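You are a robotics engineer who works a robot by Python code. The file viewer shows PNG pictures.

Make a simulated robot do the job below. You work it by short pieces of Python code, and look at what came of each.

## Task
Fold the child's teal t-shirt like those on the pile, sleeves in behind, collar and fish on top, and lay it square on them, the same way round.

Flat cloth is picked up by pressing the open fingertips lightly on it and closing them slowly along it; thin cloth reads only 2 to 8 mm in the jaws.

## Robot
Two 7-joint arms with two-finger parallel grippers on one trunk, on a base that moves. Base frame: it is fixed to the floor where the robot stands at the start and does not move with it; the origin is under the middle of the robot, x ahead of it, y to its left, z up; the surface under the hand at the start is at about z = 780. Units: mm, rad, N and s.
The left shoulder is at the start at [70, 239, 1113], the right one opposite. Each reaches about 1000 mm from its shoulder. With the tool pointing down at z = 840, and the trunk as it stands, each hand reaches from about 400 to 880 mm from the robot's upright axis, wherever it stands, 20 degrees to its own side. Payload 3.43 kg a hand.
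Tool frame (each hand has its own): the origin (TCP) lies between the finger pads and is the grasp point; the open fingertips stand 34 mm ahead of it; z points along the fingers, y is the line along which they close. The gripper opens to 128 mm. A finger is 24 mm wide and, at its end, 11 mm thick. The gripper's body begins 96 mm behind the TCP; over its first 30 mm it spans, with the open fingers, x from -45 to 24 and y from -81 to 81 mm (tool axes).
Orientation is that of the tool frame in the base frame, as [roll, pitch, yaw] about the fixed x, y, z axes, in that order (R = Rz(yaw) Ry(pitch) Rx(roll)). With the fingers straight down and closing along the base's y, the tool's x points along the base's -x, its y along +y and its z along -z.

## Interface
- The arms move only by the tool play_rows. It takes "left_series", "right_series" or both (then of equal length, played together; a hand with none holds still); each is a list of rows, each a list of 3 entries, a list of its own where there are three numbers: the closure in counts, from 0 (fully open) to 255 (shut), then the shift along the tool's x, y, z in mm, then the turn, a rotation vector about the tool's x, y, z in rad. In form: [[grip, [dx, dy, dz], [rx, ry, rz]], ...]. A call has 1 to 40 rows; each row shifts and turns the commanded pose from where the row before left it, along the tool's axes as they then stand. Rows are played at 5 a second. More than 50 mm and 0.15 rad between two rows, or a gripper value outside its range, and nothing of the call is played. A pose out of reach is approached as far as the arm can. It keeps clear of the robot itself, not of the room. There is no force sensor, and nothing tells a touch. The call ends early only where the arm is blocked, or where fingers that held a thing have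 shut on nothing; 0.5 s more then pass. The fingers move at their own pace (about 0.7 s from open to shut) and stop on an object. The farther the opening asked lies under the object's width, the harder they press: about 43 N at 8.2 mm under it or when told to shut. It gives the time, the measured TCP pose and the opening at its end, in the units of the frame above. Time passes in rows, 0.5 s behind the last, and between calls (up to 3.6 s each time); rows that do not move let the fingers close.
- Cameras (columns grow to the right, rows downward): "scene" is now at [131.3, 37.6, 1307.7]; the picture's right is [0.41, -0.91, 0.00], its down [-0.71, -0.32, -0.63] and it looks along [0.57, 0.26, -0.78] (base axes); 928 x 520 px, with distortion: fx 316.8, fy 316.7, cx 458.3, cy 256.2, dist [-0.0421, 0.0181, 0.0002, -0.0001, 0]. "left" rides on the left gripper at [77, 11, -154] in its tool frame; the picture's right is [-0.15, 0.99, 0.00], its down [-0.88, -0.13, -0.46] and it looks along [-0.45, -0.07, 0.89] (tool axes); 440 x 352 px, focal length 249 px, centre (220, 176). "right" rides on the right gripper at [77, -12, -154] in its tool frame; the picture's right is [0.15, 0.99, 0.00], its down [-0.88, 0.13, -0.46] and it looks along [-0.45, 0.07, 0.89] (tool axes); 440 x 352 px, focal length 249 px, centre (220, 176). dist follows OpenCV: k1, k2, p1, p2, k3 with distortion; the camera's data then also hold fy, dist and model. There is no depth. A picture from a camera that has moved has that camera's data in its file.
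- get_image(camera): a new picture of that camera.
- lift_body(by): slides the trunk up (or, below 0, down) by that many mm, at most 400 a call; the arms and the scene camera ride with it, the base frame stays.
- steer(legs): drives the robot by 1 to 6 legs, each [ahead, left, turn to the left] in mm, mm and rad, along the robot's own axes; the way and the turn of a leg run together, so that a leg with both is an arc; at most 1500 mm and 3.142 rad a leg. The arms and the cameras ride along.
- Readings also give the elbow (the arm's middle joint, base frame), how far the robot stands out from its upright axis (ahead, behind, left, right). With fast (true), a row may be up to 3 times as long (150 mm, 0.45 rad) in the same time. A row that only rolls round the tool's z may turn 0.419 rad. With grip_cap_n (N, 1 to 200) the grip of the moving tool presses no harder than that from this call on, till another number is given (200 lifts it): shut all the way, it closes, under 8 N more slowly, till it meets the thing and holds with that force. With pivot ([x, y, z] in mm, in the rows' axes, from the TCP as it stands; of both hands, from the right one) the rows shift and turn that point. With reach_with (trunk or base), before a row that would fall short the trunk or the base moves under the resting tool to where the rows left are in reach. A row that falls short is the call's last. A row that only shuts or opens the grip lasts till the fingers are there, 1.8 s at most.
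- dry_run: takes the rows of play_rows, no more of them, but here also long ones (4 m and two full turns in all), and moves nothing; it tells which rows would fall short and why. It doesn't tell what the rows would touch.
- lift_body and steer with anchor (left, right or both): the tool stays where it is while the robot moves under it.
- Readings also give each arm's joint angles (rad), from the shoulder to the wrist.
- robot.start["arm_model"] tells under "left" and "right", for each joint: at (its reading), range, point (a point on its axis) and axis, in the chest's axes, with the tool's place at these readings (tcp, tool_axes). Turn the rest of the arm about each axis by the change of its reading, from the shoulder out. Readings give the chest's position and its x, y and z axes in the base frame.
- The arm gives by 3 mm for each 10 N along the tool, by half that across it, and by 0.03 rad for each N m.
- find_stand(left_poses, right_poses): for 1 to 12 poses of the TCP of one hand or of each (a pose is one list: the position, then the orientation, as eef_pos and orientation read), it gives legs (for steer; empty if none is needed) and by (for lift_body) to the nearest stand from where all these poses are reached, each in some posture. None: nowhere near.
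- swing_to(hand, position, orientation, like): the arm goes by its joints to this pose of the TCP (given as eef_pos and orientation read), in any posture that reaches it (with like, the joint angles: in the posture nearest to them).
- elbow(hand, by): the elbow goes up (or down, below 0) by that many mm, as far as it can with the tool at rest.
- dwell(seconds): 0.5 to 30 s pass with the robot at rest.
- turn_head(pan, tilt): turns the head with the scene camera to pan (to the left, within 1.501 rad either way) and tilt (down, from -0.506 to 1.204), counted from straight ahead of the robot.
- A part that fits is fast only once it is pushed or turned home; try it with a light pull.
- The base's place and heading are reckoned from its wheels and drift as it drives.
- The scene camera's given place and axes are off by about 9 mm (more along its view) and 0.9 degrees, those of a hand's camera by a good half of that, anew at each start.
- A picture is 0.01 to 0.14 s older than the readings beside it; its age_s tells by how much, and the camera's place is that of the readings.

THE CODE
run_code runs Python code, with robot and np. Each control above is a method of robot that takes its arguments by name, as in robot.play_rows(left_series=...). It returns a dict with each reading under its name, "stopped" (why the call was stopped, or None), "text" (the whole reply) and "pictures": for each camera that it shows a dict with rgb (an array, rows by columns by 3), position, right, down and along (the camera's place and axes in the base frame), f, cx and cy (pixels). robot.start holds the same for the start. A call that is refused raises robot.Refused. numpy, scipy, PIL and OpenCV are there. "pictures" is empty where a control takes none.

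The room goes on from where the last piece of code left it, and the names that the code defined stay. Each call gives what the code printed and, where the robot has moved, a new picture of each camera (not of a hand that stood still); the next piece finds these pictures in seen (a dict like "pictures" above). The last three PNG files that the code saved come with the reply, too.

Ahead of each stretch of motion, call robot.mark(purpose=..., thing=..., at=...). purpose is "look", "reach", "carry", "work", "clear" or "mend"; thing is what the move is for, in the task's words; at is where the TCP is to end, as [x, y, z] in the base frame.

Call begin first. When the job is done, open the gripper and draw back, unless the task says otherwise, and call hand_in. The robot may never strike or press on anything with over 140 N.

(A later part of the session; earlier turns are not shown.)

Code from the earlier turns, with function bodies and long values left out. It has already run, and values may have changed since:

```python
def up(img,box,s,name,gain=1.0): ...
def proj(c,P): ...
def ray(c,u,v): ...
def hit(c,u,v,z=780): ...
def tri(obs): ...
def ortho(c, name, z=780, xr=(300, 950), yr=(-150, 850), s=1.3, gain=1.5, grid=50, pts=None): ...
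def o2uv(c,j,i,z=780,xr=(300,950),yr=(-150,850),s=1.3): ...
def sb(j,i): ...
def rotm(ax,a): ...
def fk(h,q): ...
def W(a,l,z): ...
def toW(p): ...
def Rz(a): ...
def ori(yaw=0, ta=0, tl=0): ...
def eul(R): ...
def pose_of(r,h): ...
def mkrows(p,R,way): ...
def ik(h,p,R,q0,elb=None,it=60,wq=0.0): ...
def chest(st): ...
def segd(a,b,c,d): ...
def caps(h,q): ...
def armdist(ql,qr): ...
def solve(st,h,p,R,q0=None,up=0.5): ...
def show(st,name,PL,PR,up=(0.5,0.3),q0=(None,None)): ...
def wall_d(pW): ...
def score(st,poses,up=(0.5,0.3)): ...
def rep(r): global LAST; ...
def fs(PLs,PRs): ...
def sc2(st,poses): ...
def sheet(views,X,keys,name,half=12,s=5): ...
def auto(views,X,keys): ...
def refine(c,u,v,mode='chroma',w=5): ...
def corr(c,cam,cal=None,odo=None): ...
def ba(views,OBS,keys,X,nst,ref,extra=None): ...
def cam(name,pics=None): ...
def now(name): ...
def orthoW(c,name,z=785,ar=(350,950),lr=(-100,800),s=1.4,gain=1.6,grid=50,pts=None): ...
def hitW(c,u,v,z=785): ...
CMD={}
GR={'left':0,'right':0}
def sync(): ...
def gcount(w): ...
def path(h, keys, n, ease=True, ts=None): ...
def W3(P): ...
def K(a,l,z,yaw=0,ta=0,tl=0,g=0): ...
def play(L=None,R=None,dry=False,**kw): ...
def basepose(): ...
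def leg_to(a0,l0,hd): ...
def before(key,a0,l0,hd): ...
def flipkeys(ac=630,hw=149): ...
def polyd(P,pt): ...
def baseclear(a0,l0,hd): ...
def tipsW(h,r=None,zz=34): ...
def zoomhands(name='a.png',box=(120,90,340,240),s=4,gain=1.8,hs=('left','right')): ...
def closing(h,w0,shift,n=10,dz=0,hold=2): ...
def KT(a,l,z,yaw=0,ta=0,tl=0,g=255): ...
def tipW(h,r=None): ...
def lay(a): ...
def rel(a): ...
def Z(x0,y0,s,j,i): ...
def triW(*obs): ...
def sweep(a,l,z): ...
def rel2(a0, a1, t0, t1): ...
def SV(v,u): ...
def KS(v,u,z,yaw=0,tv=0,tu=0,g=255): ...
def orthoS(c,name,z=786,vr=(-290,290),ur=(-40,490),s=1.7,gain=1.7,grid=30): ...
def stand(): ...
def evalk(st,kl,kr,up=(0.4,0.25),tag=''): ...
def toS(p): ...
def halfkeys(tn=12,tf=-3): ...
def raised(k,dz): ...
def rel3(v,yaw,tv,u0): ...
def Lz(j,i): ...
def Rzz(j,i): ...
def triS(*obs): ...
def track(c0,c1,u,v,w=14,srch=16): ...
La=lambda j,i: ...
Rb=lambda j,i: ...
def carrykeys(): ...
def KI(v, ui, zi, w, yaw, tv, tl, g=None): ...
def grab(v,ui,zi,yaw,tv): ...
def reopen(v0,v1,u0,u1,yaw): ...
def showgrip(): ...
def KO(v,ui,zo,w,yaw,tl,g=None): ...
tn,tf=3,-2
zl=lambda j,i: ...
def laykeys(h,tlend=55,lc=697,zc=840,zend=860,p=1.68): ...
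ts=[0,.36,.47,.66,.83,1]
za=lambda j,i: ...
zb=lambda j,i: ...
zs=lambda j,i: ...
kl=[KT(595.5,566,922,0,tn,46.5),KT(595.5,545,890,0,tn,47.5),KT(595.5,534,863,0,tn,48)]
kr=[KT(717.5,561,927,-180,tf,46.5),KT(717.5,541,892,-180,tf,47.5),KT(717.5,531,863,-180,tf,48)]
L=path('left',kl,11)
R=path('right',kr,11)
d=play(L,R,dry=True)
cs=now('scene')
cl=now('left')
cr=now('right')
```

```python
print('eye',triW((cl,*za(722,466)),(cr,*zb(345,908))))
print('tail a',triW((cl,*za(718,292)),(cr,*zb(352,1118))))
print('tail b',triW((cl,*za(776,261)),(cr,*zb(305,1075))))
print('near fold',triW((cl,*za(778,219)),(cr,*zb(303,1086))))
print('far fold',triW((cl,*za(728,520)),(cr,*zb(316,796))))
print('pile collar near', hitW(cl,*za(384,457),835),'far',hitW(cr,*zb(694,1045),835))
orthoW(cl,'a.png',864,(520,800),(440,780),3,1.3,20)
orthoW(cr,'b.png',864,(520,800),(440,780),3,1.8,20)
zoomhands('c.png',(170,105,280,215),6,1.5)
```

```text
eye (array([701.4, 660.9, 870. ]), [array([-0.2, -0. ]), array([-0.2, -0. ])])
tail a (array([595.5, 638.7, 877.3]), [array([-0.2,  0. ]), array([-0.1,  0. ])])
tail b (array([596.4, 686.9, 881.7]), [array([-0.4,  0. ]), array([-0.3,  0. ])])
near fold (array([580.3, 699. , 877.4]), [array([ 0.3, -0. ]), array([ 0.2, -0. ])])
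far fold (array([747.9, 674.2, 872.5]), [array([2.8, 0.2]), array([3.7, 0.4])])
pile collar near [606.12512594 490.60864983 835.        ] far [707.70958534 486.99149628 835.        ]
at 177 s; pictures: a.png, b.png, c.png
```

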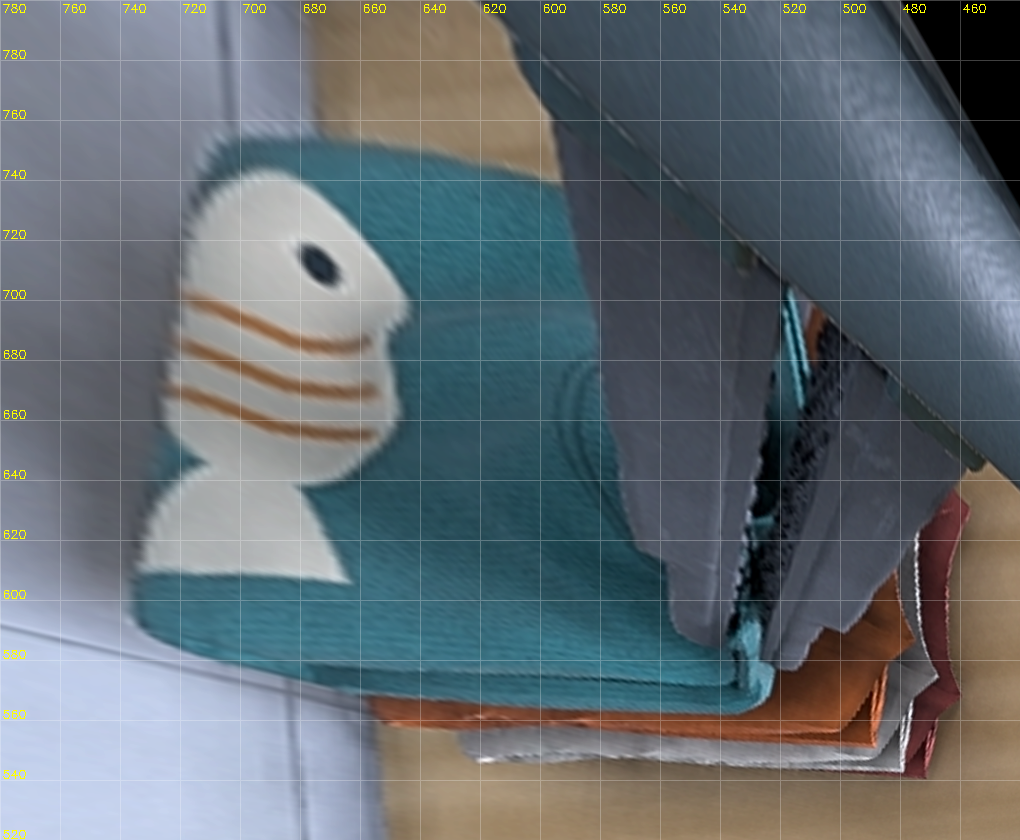

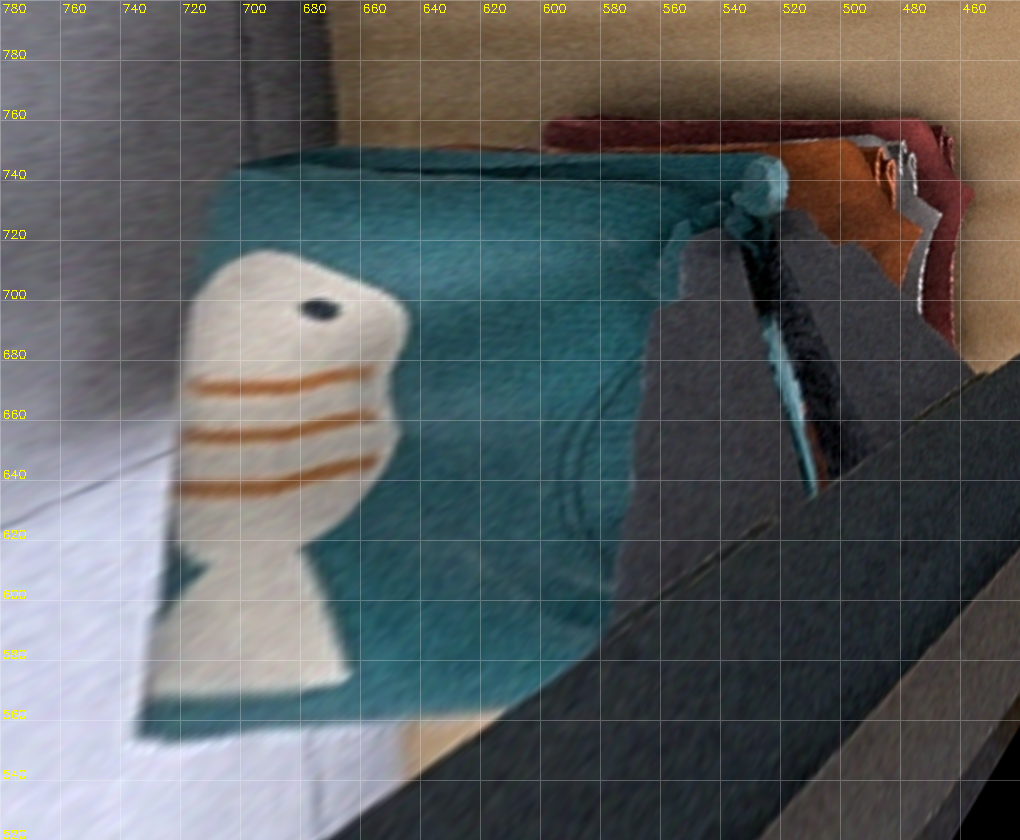

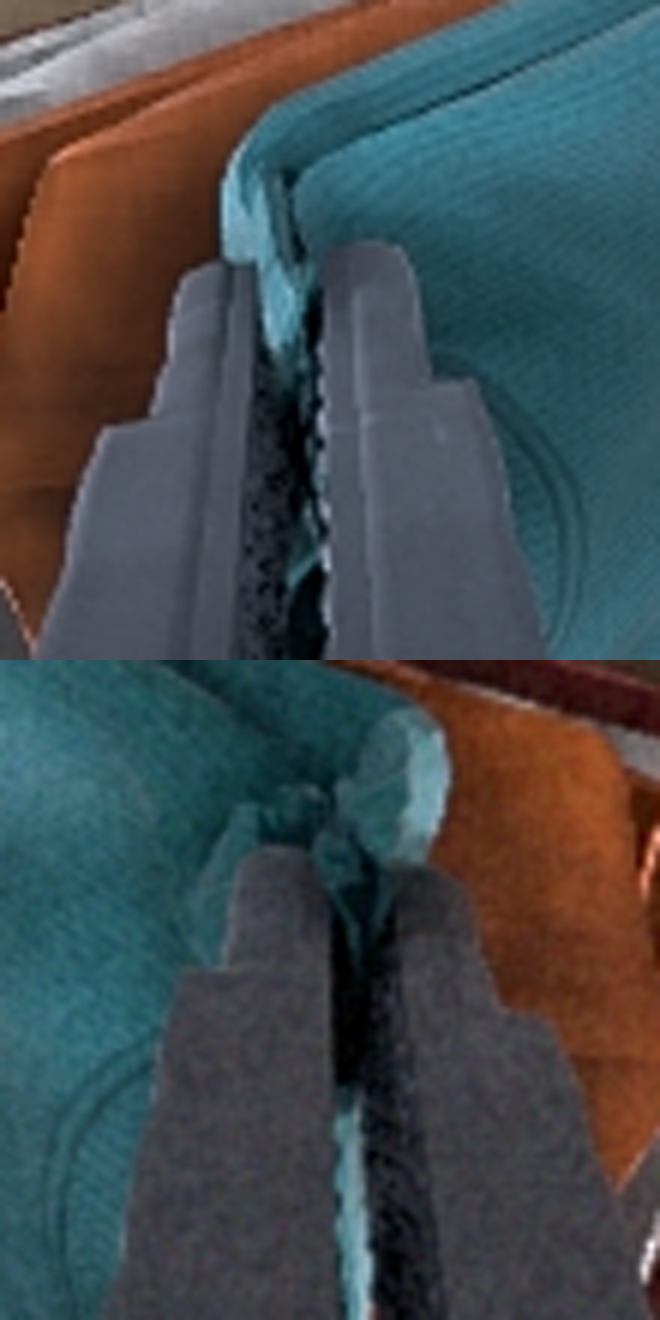

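```python
kl=[KT(595.5,524,861,0,tn,48)]
kr=[KT(717.5,525,861,-180,tf,48)]
L=path('left',kl,4);R=path('right',kr,4)
r=play(L,R)
g=gcount(34)
kl=[KT(595.5,515,864,0,tn,48,g)]
kr=[KT(717.5,516,864,-180,tf,48,g)]
robot.mark(purpose='clear',thing='folded teal t-shirt',at=[float(x) for x in KT(595.5,440,890,0,tn,48)[0]])
L=path('left',kl,5,ease=False);R=path('right',kr,5,ease=False)
r=play(L,R)
cs=now('scene');cl=now('left');cr=now('right')
up(cs['rgb'],(380,140,540,290),7,'s.png',1.7)
zoomhands('a.png',(120,60,340,240),3.6,1.5)
```

```text
stopped None t 178.6
left W [592.6 499.6 883.6] w 6.3 q [ 1.5  -0.17 -2.11  1.35  0.99 -1.63  0.88] elb [ 338.  494. 1214.] wall 332
right W [718.  501.2 884.1] w 6.3 q [ 1.21  0.67 -1.57  1.51 -1.91  0.5   1.68] elb [ 717.   -3. 1135.] wall 871
base [85.1, 58.6, 0.896] chest [91.8, 66.9, 1260.7] [790.0, 300.0, 310.0, 560.0]
left meas-cmd [-1.1  0.9 -0.1] rot [-0.003 -0.003  0.   ]
right meas-cmd [-0.7  1.5  0.4] rot [-0.002 -0.001  0.002]
stopped None t 180.1
left W [592.8 490.5 886.1] w 34.3 q [ 1.5  -0.18 -2.11  1.35  0.99 -1.65  0.89] elb [ 341.  490. 1214.] wall 337
right W [718.  491.6 886.6] w 34.0 q [ 1.2   0.7  -1.56  1.54 -1.92  0.5   1.69] elb [ 719.  -13. 1135.] wall 882
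base [85.1, 58.6, 0.896] chest [91.9, 66.8, 1260.6] [790.0, 300.0, 310.0, 560.0]
left meas-cmd [-1.   0.7 -0.6] rot [ 0.004 -0.005  0.   ]
right meas-cmd [-0.7  0.8 -0.1] rot [ 0.002 -0.     0.002]
at 180 s; pictures: scene, right, left, s.png, a.png
```

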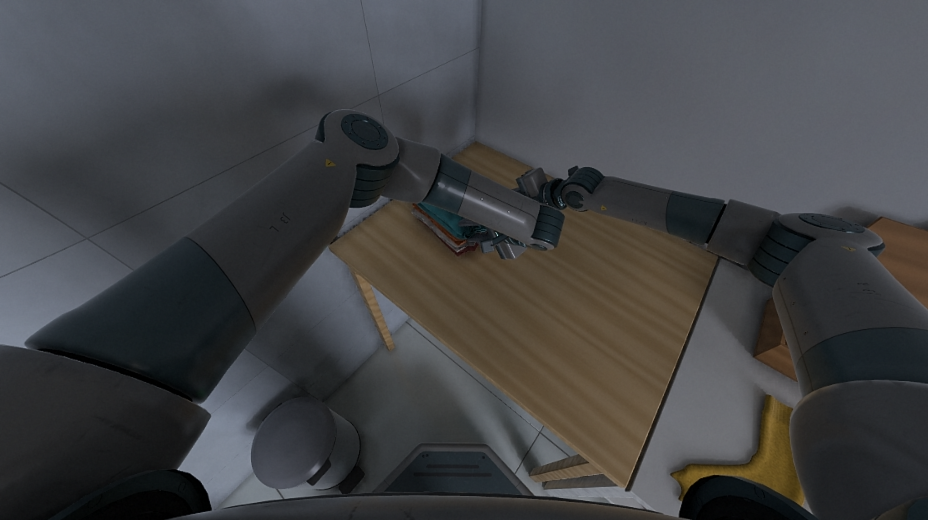

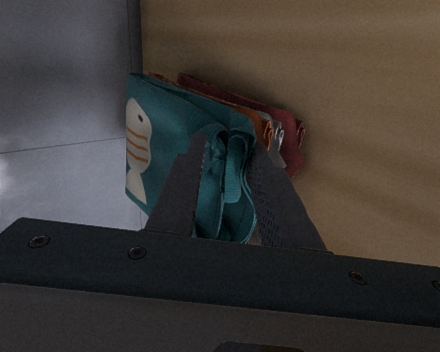

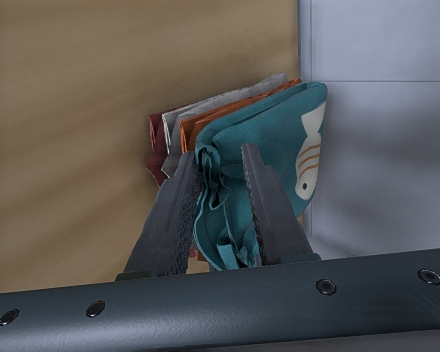

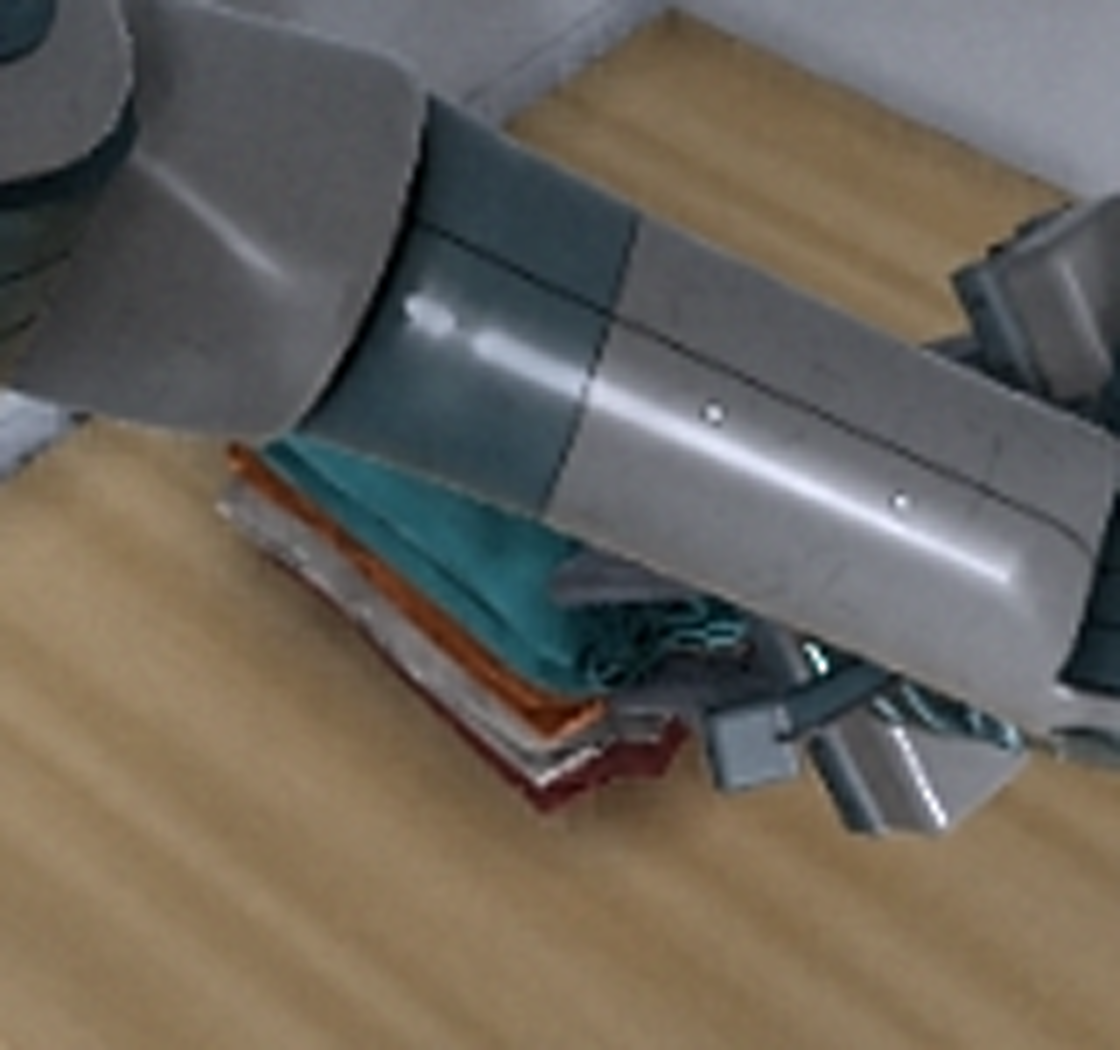

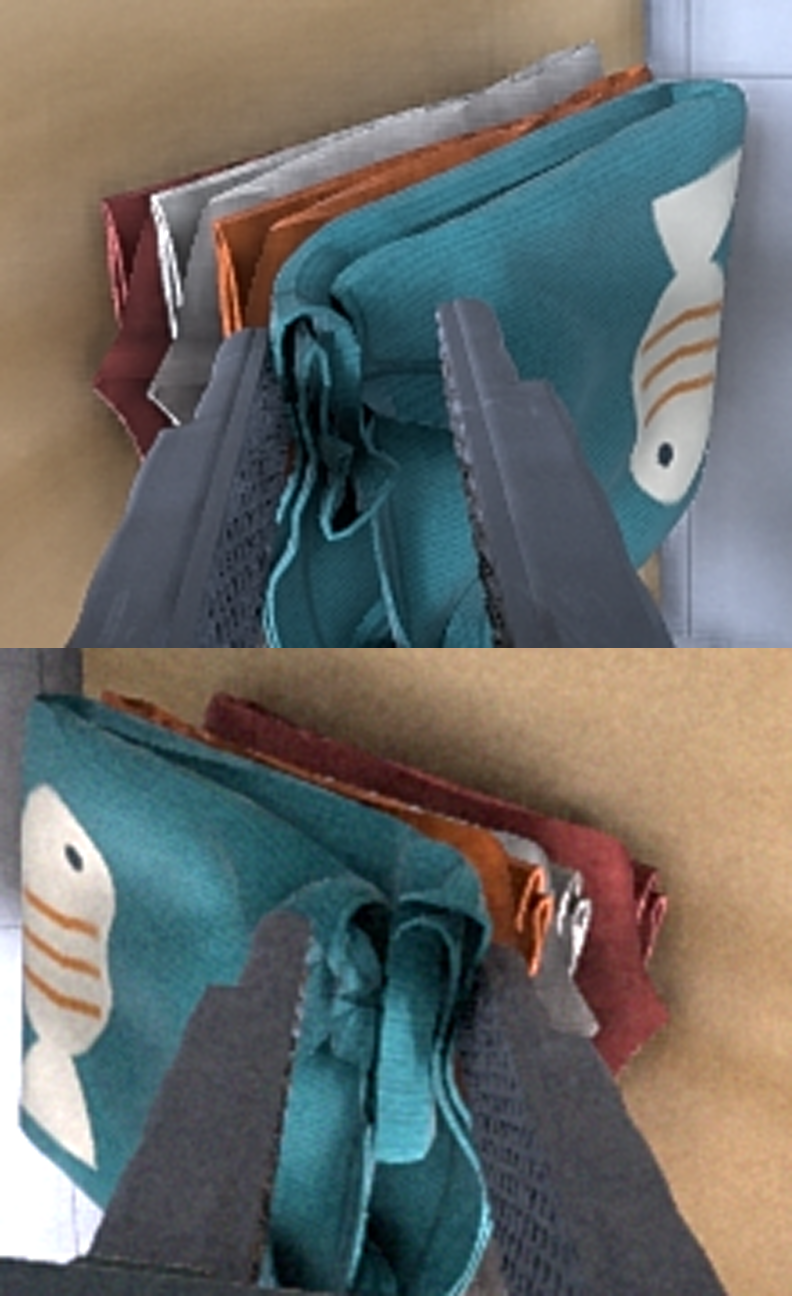

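```python
print('eye',triW((cl,*Z(120,60,3.6,665,454)),(cr,*Z(120,60,3.6,73,857-648))))
g=gcount(34)
kl=[KT(595.5,490,863,0,tn,48,g),KT(595.5,466,863,0,tn,48,g),KT(595.5,450,885,0,tn,44,g)]
kr=[KT(717.5,490,862,-180,tf,48,g),KT(717.5,466,861,-180,tf,48,g),KT(717.5,450,885,-180,tf,44,g)]
robot.mark(purpose='clear',thing='folded teal t-shirt',at=[float(x) for x in kl[-1][0]])
L=path('left',kl,11);R=path('right',kr,11)
d=play(L,R,dry=True)
if 'every row' in d['text']:
    r=play(L,R)
cs=now('scene');cl=now('left');cr=now('right')
up(cs['rgb'],(380,140,540,290),7,'s.png',1.7)
zoomhands('a.png',(100,40,380,250),3.6,1.5)
```

```text
eye (array([698.4, 656.1, 869.6]), [array([0.1, 0. ]), array([0.1, 0. ])])
left_series max step 9.6 0.021
right_series max step 9.9 0.02
every row is in reach
stopped None t 183.1
left W [592.8 426.8 909. ] w 34.3 q [ 1.51 -0.23 -2.02  1.4   1.05 -1.72  0.92] elb [ 353.  472. 1222.] wall 357
right W [718.  426.9 910.1] w 34.3 q [ 1.24  0.83 -1.57  1.72 -1.94  0.6   1.74] elb [ 729.  -68. 1160.] wall 938
base [85.1, 58.6, 0.896] chest [91.8, 66.2, 1262.0] [740.0, 300.0, 310.0, 610.0]
left meas-cmd [-0.9  0.4 -0.4] rot [ 0.005  0.001 -0.002]
right meas-cmd [-0.7  0.5  0.7] rot [ 0.002 -0.006 -0.002]
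at 183 s; pictures: scene, right, left, s.png, a.png
```

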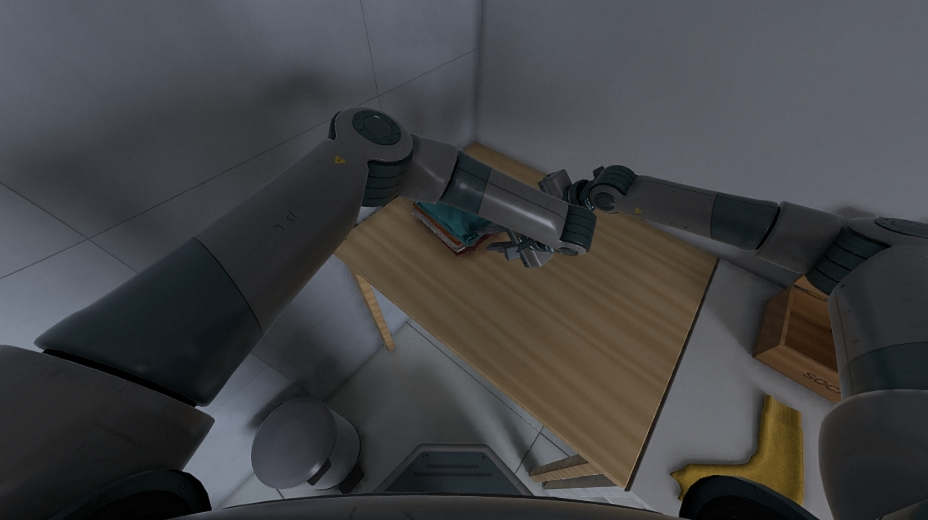

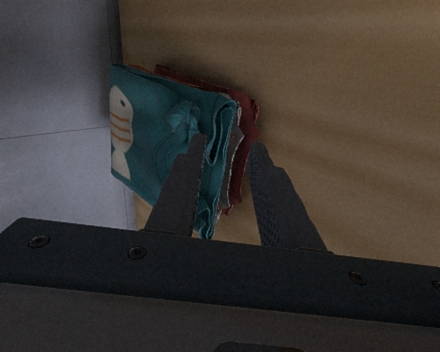

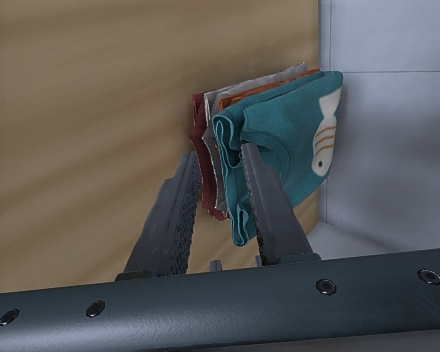

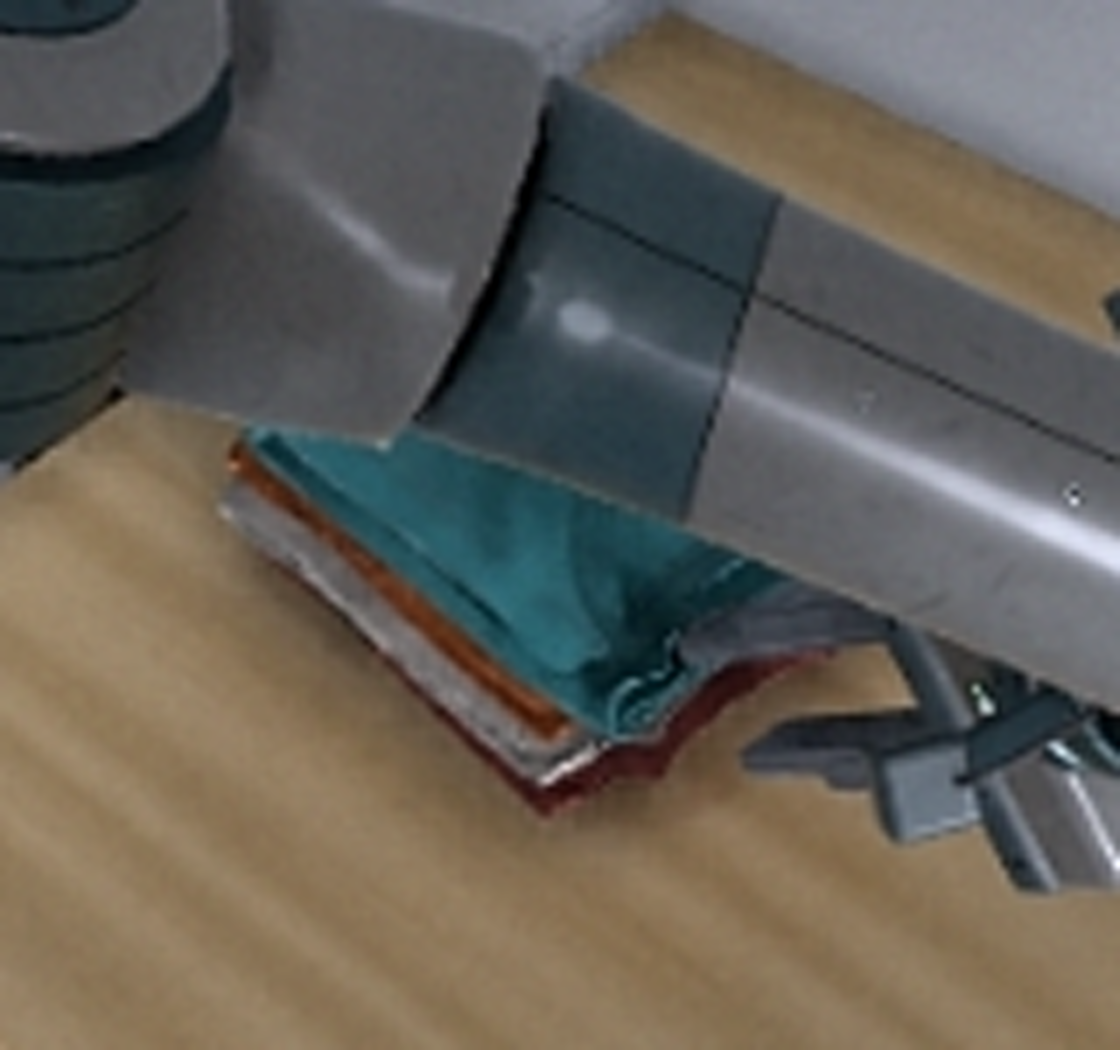

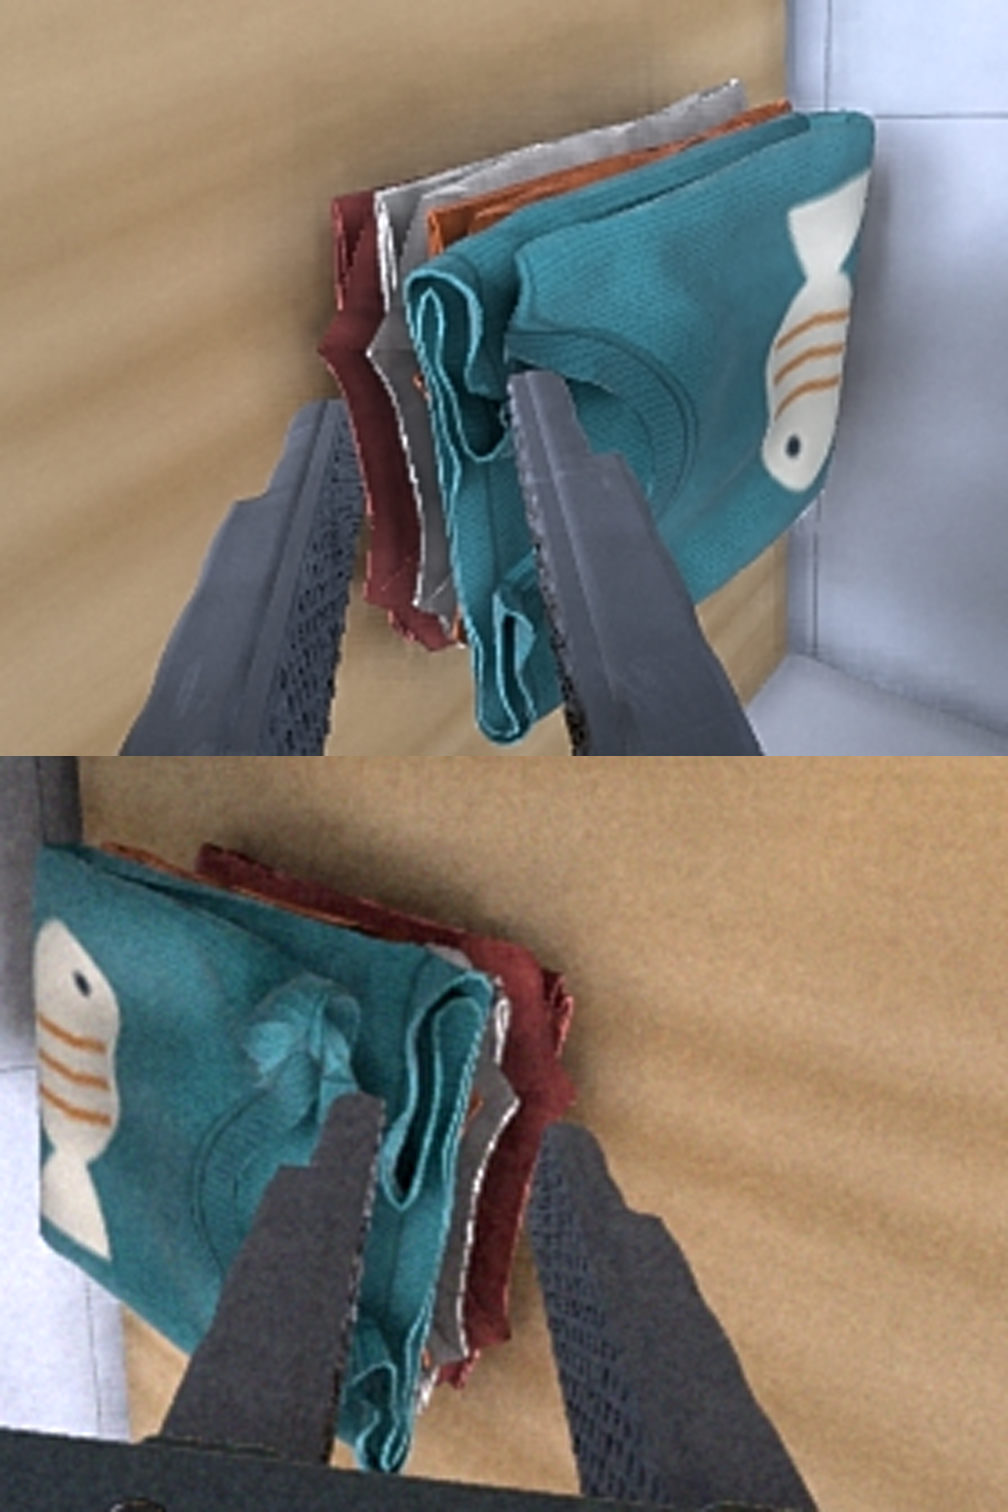

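```python
zA=lambda j,i: Z(100,40,3.6,j,i)
zB=lambda j,i: Z(100,40,3.6,j,i-756)
print('eye',triW((cl,*zA(793,447)),(cr,*zB(82,984))))
print('tail',triW((cl,*zA(790,210)),(cr,*zB(108,1258))))
print('hem near corner',triW((cl,*zA(411,272)),(cr,*zB(392,1472))))
print('hem far corner',triW((cl,*zA(497,743)),(cr,*zB(484,974))))
print('near flap end',triW((cl,*zA(483,460)),(cr,*zB(388,1362))))
print('far flap end',triW((cl,*zA(500,594)),(cr,*zB(403,1207))))
orthoW(cl,'a.png',862,(520,800),(440,780),3,1.3,20)
orthoW(cr,'b.png',862,(520,800),(440,780),3,1.8,20)
up(cr['rgb'],(140,75,260,175),9,'c.png',2.4)
```

```text
eye (array([698.3, 654.6, 870.2]), [array([-0., -0.]), array([-0., -0.])])
tail (array([593.7, 629.7, 876. ]), [array([-0.,  0.]), array([-0.,  0.])])
hem near corner (array([572.1, 483.8, 847.4]), [array([ 0.9, -0.2]), array([0.6, 0.1])])
hem far corner (array([744.8, 485.6, 846. ]), [array([-1.3,  0.3]), array([-1.8, -0.3])])
near flap end (array([625.1, 485. , 860. ]), [array([-1.3,  0.2]), array([-1.1, -0.1])])
far flap end (array([676.5, 490.1, 856.1]), [array([ 0.1, -0. ]), array([0.1, 0. ])])
at 183 s; pictures: a.png, b.png, c.png
```

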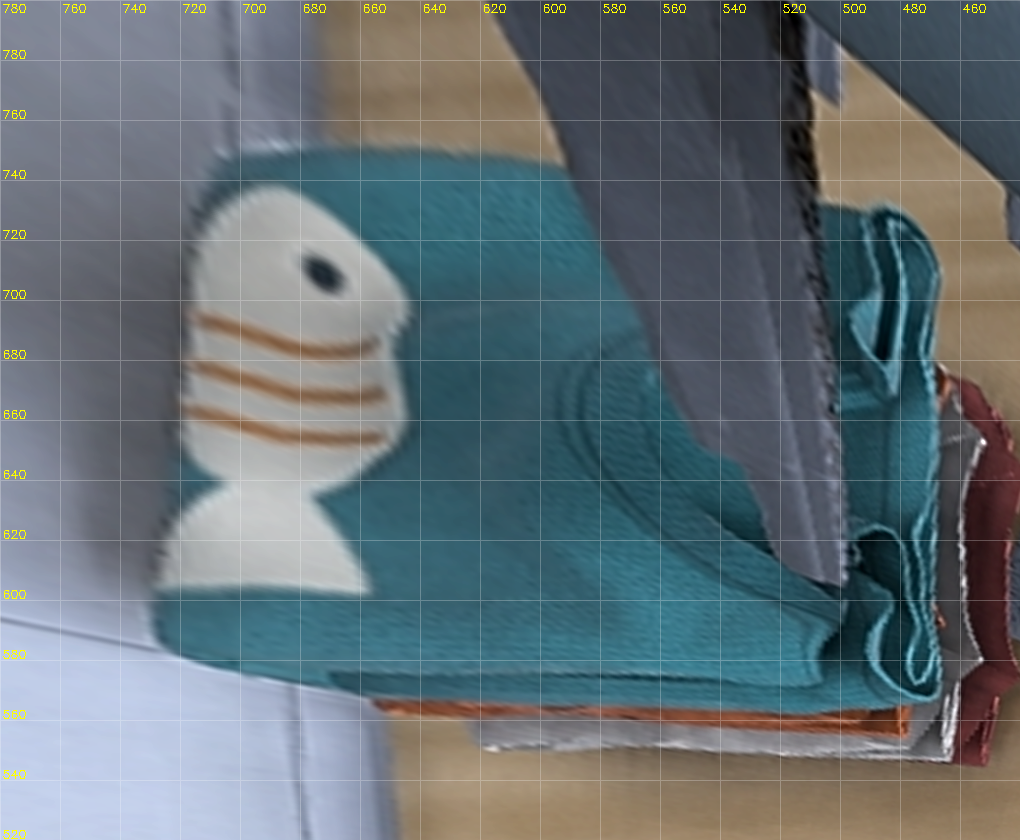

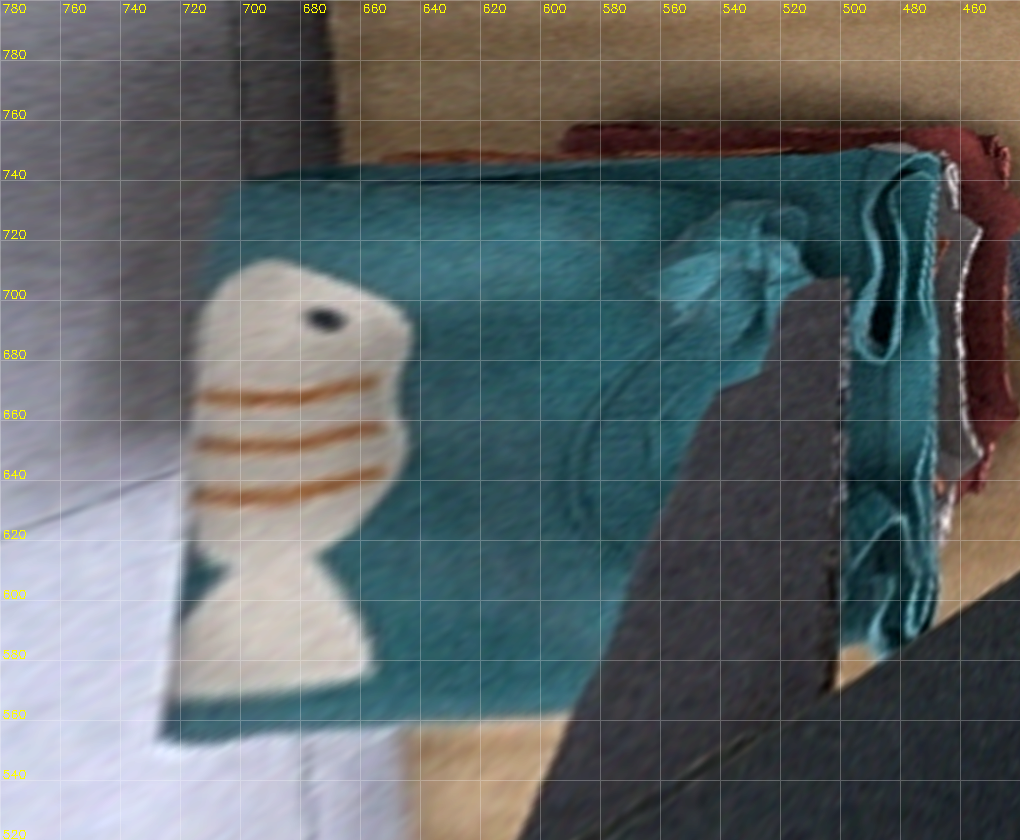

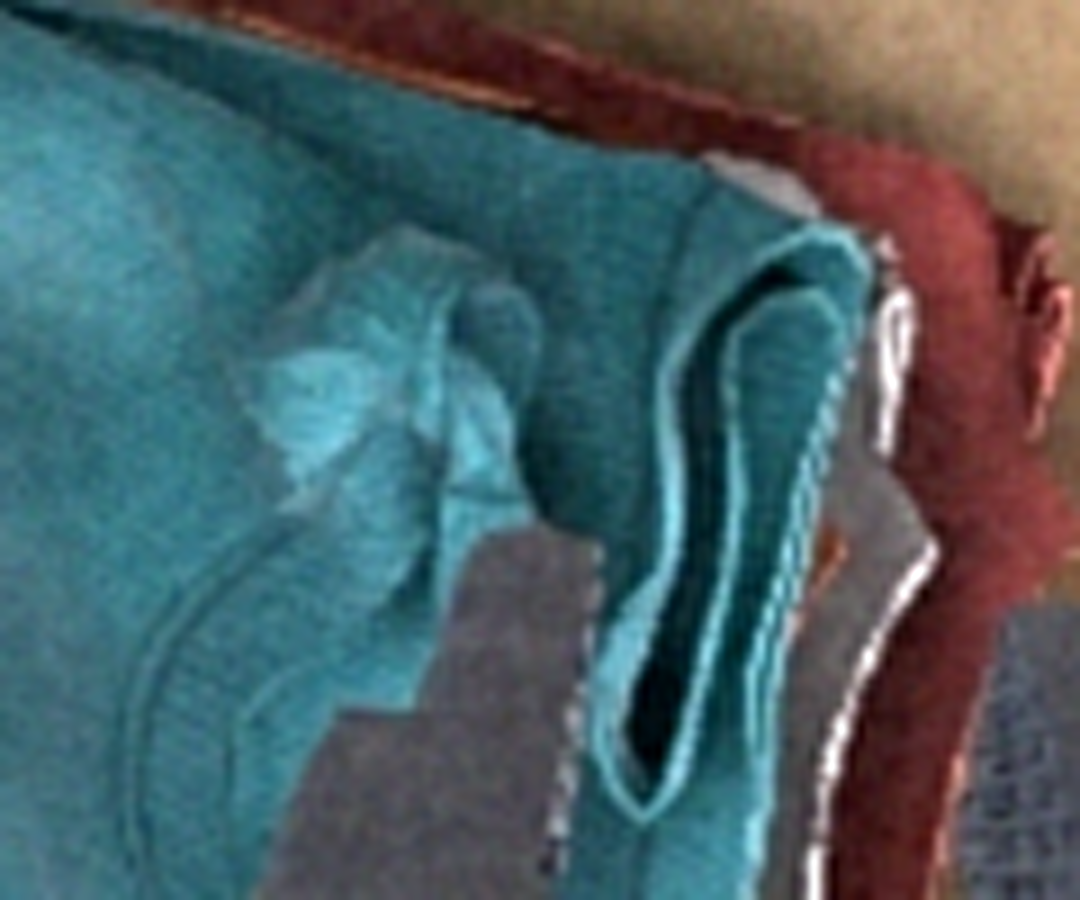

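```python
kl=[KT(570,455,930,0,8,36,gcount(70)),KT(520,520,975,0,22,15,gcount(110))]
kr=[KT(717.5,468,915,-180,tf,38,gcount(50)),KT(715,520,925,-180,tf,22,gcount(64))]
robot.mark(purpose='mend',thing='bunched shoulder of the teal t-shirt',at=[float(x) for x in kr[-1][0]])
for i in (0,1): evalk(stand(),kl[i],kr[i],tag=str(i))
L=path('left',kl,12);R=path('right',kr,12)
d=play(L,R,dry=True)
```

```text
0       L 0 [ 1.75 -0.14 -2.11  1.64  1.25 -1.44  1.03] elb [ 329.  501. 1325.] wall 325 | R 0 [ 1.72  0.65 -2.19  1.63 -1.58  0.38  1.77] elb [ 731.    8. 1295.] | gap 82
1       L 0 [ 1.94  0.29 -2.19  1.96  1.19 -0.92  1.  ] elb [ 185.  617. 1399.] wall 193 | R 0 [ 1.68  0.43 -2.04  1.32 -1.32  0.81  1.57] elb [ 702.  102. 1292.] | gap 159
left_series max step 17.3 0.072
right_series max step 9.9 0.047
every row is in reach
at 183 s; pictures: scene
```

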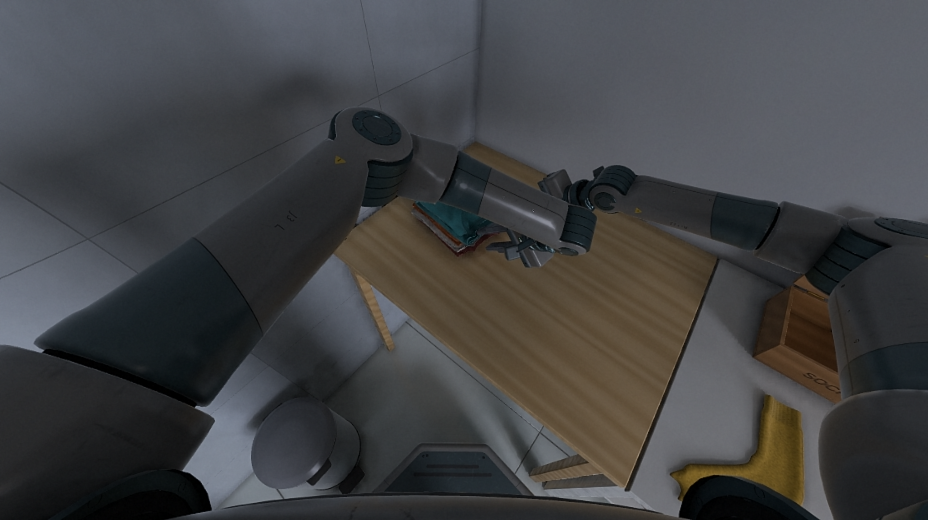

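```python
kl=[KT(580,458,920,0,10,36,gcount(70)),KT(570,495,945,0,24,20,gcount(110))]
evalk(stand(),kl[1],kr[1])
L=path('left',kl,11);R=path('right',kr,11)
d=play(L,R,dry=True)
if 'every row' in d['text']:
    r=play(L,R)
cs=now('scene');cl=now('left');cr=now('right')
zoomhands('a.png',(80,40,380,260),3.4,1.5)
```

```text
L 0 [ 1.85  0.15 -2.17  1.86  1.07 -1.01  1.09] elb [ 241.  589. 1363.] wall 227 | R 0 [ 1.68  0.43 -2.04  1.32 -1.32  0.81  1.57] elb [ 702.  102. 1292.] | gap 116
left_series max step 12.7 0.066
right_series max step 10.8 0.052
every row is in reach
stopped None t 186.0
left W [555.1 484.9 974. ] w 110.2 q [ 1.59  0.26 -1.84  1.88  0.95 -1.32  0.92] elb [ 215.  627. 1267.] wall 186
right W [714.9 507.6 956.8] w 64.4 q [ 1.46  0.51 -1.62  1.37 -1.64  1.06  1.64] elb [ 713.   80. 1223.] wall 789
base [85.2, 58.6, 0.896] chest [91.1, 67.8, 1266.9] [810.0, 300.0, 390.0, 500.0]
left meas-cmd [-1.1  0.5 -0.2] rot [0.001 0.003 0.005]
right meas-cmd [-1.2  0.4  0.3] rot [ 0.004 -0.001  0.005]
at 186 s; pictures: scene, right, left, a.png
```

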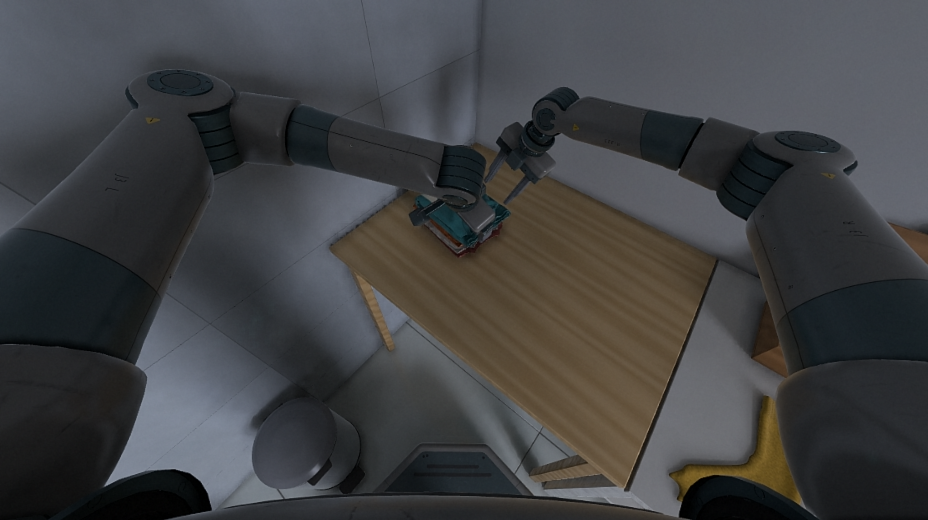

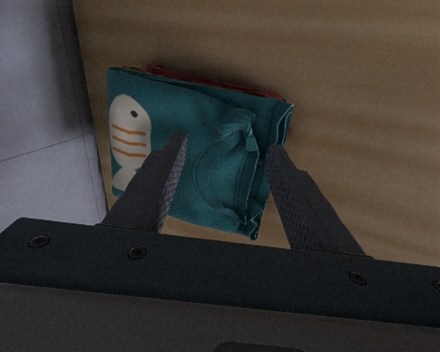

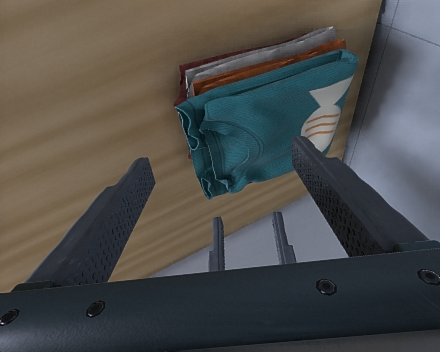

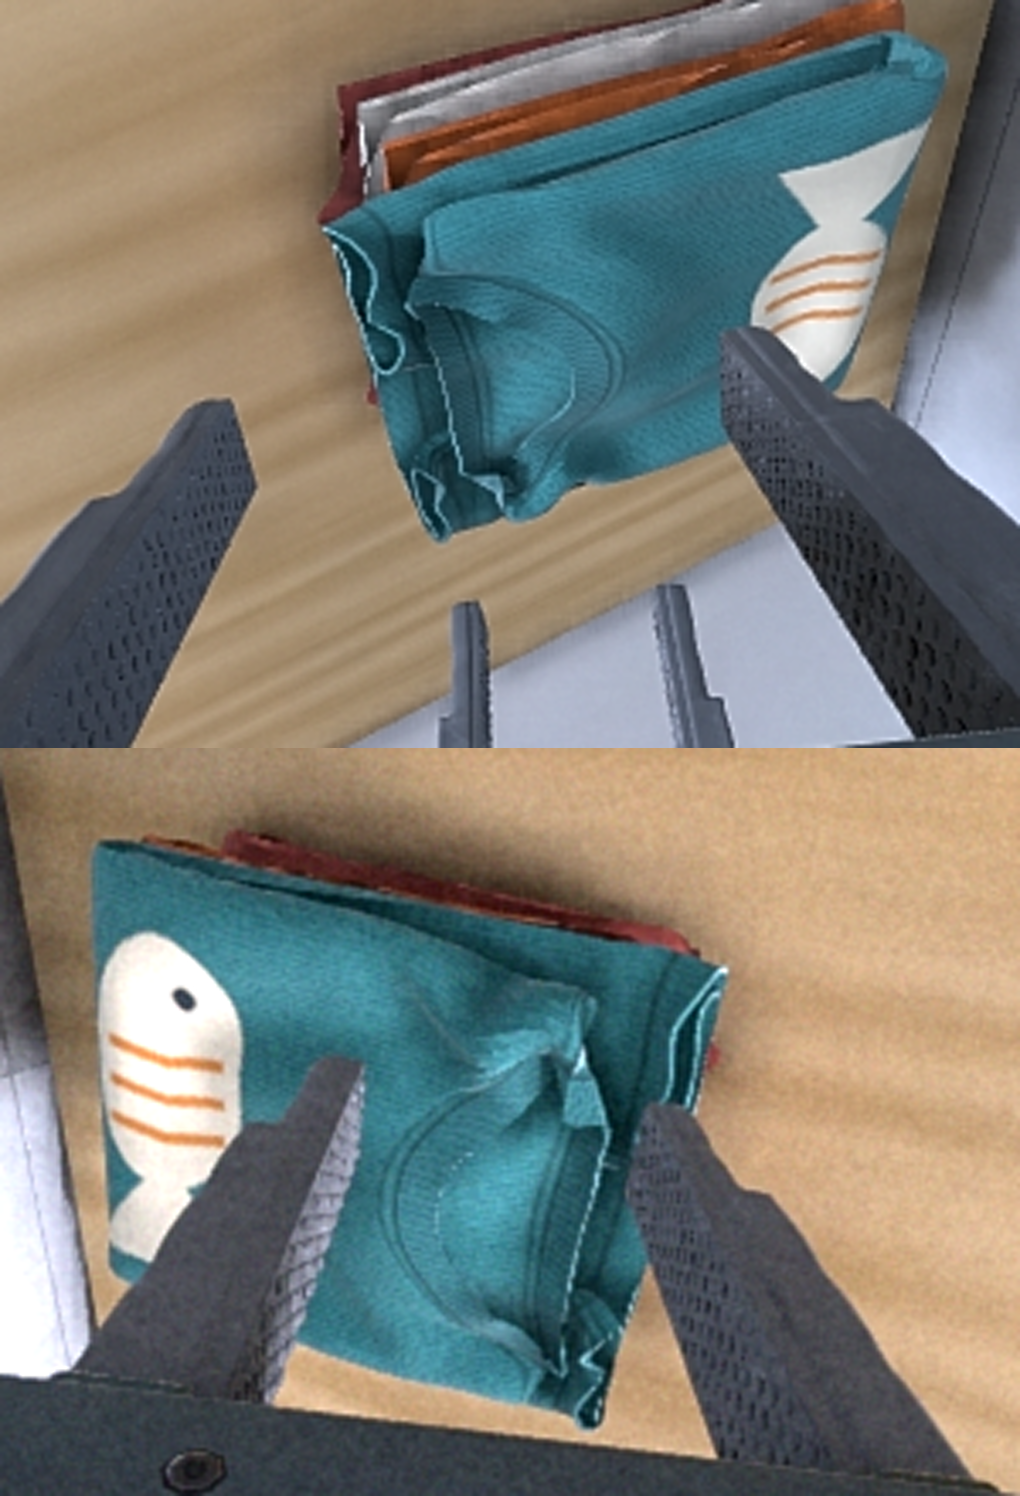

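```python
r=robot.dwell(seconds=3)
cs=now('scene');cl=now('left');cr=now('right')
up(cr['rgb'],(185,85,305,185),9,'c.png',2.3)
up(cl['rgb'],(170,120,290,220),9,'d.png',1.5)
orthoW(cr,'b.png',862,(540,780),(460,740),3.6,1.8,20)
```

```text
at 189 s; pictures: scene, c.png, d.png, b.png
```

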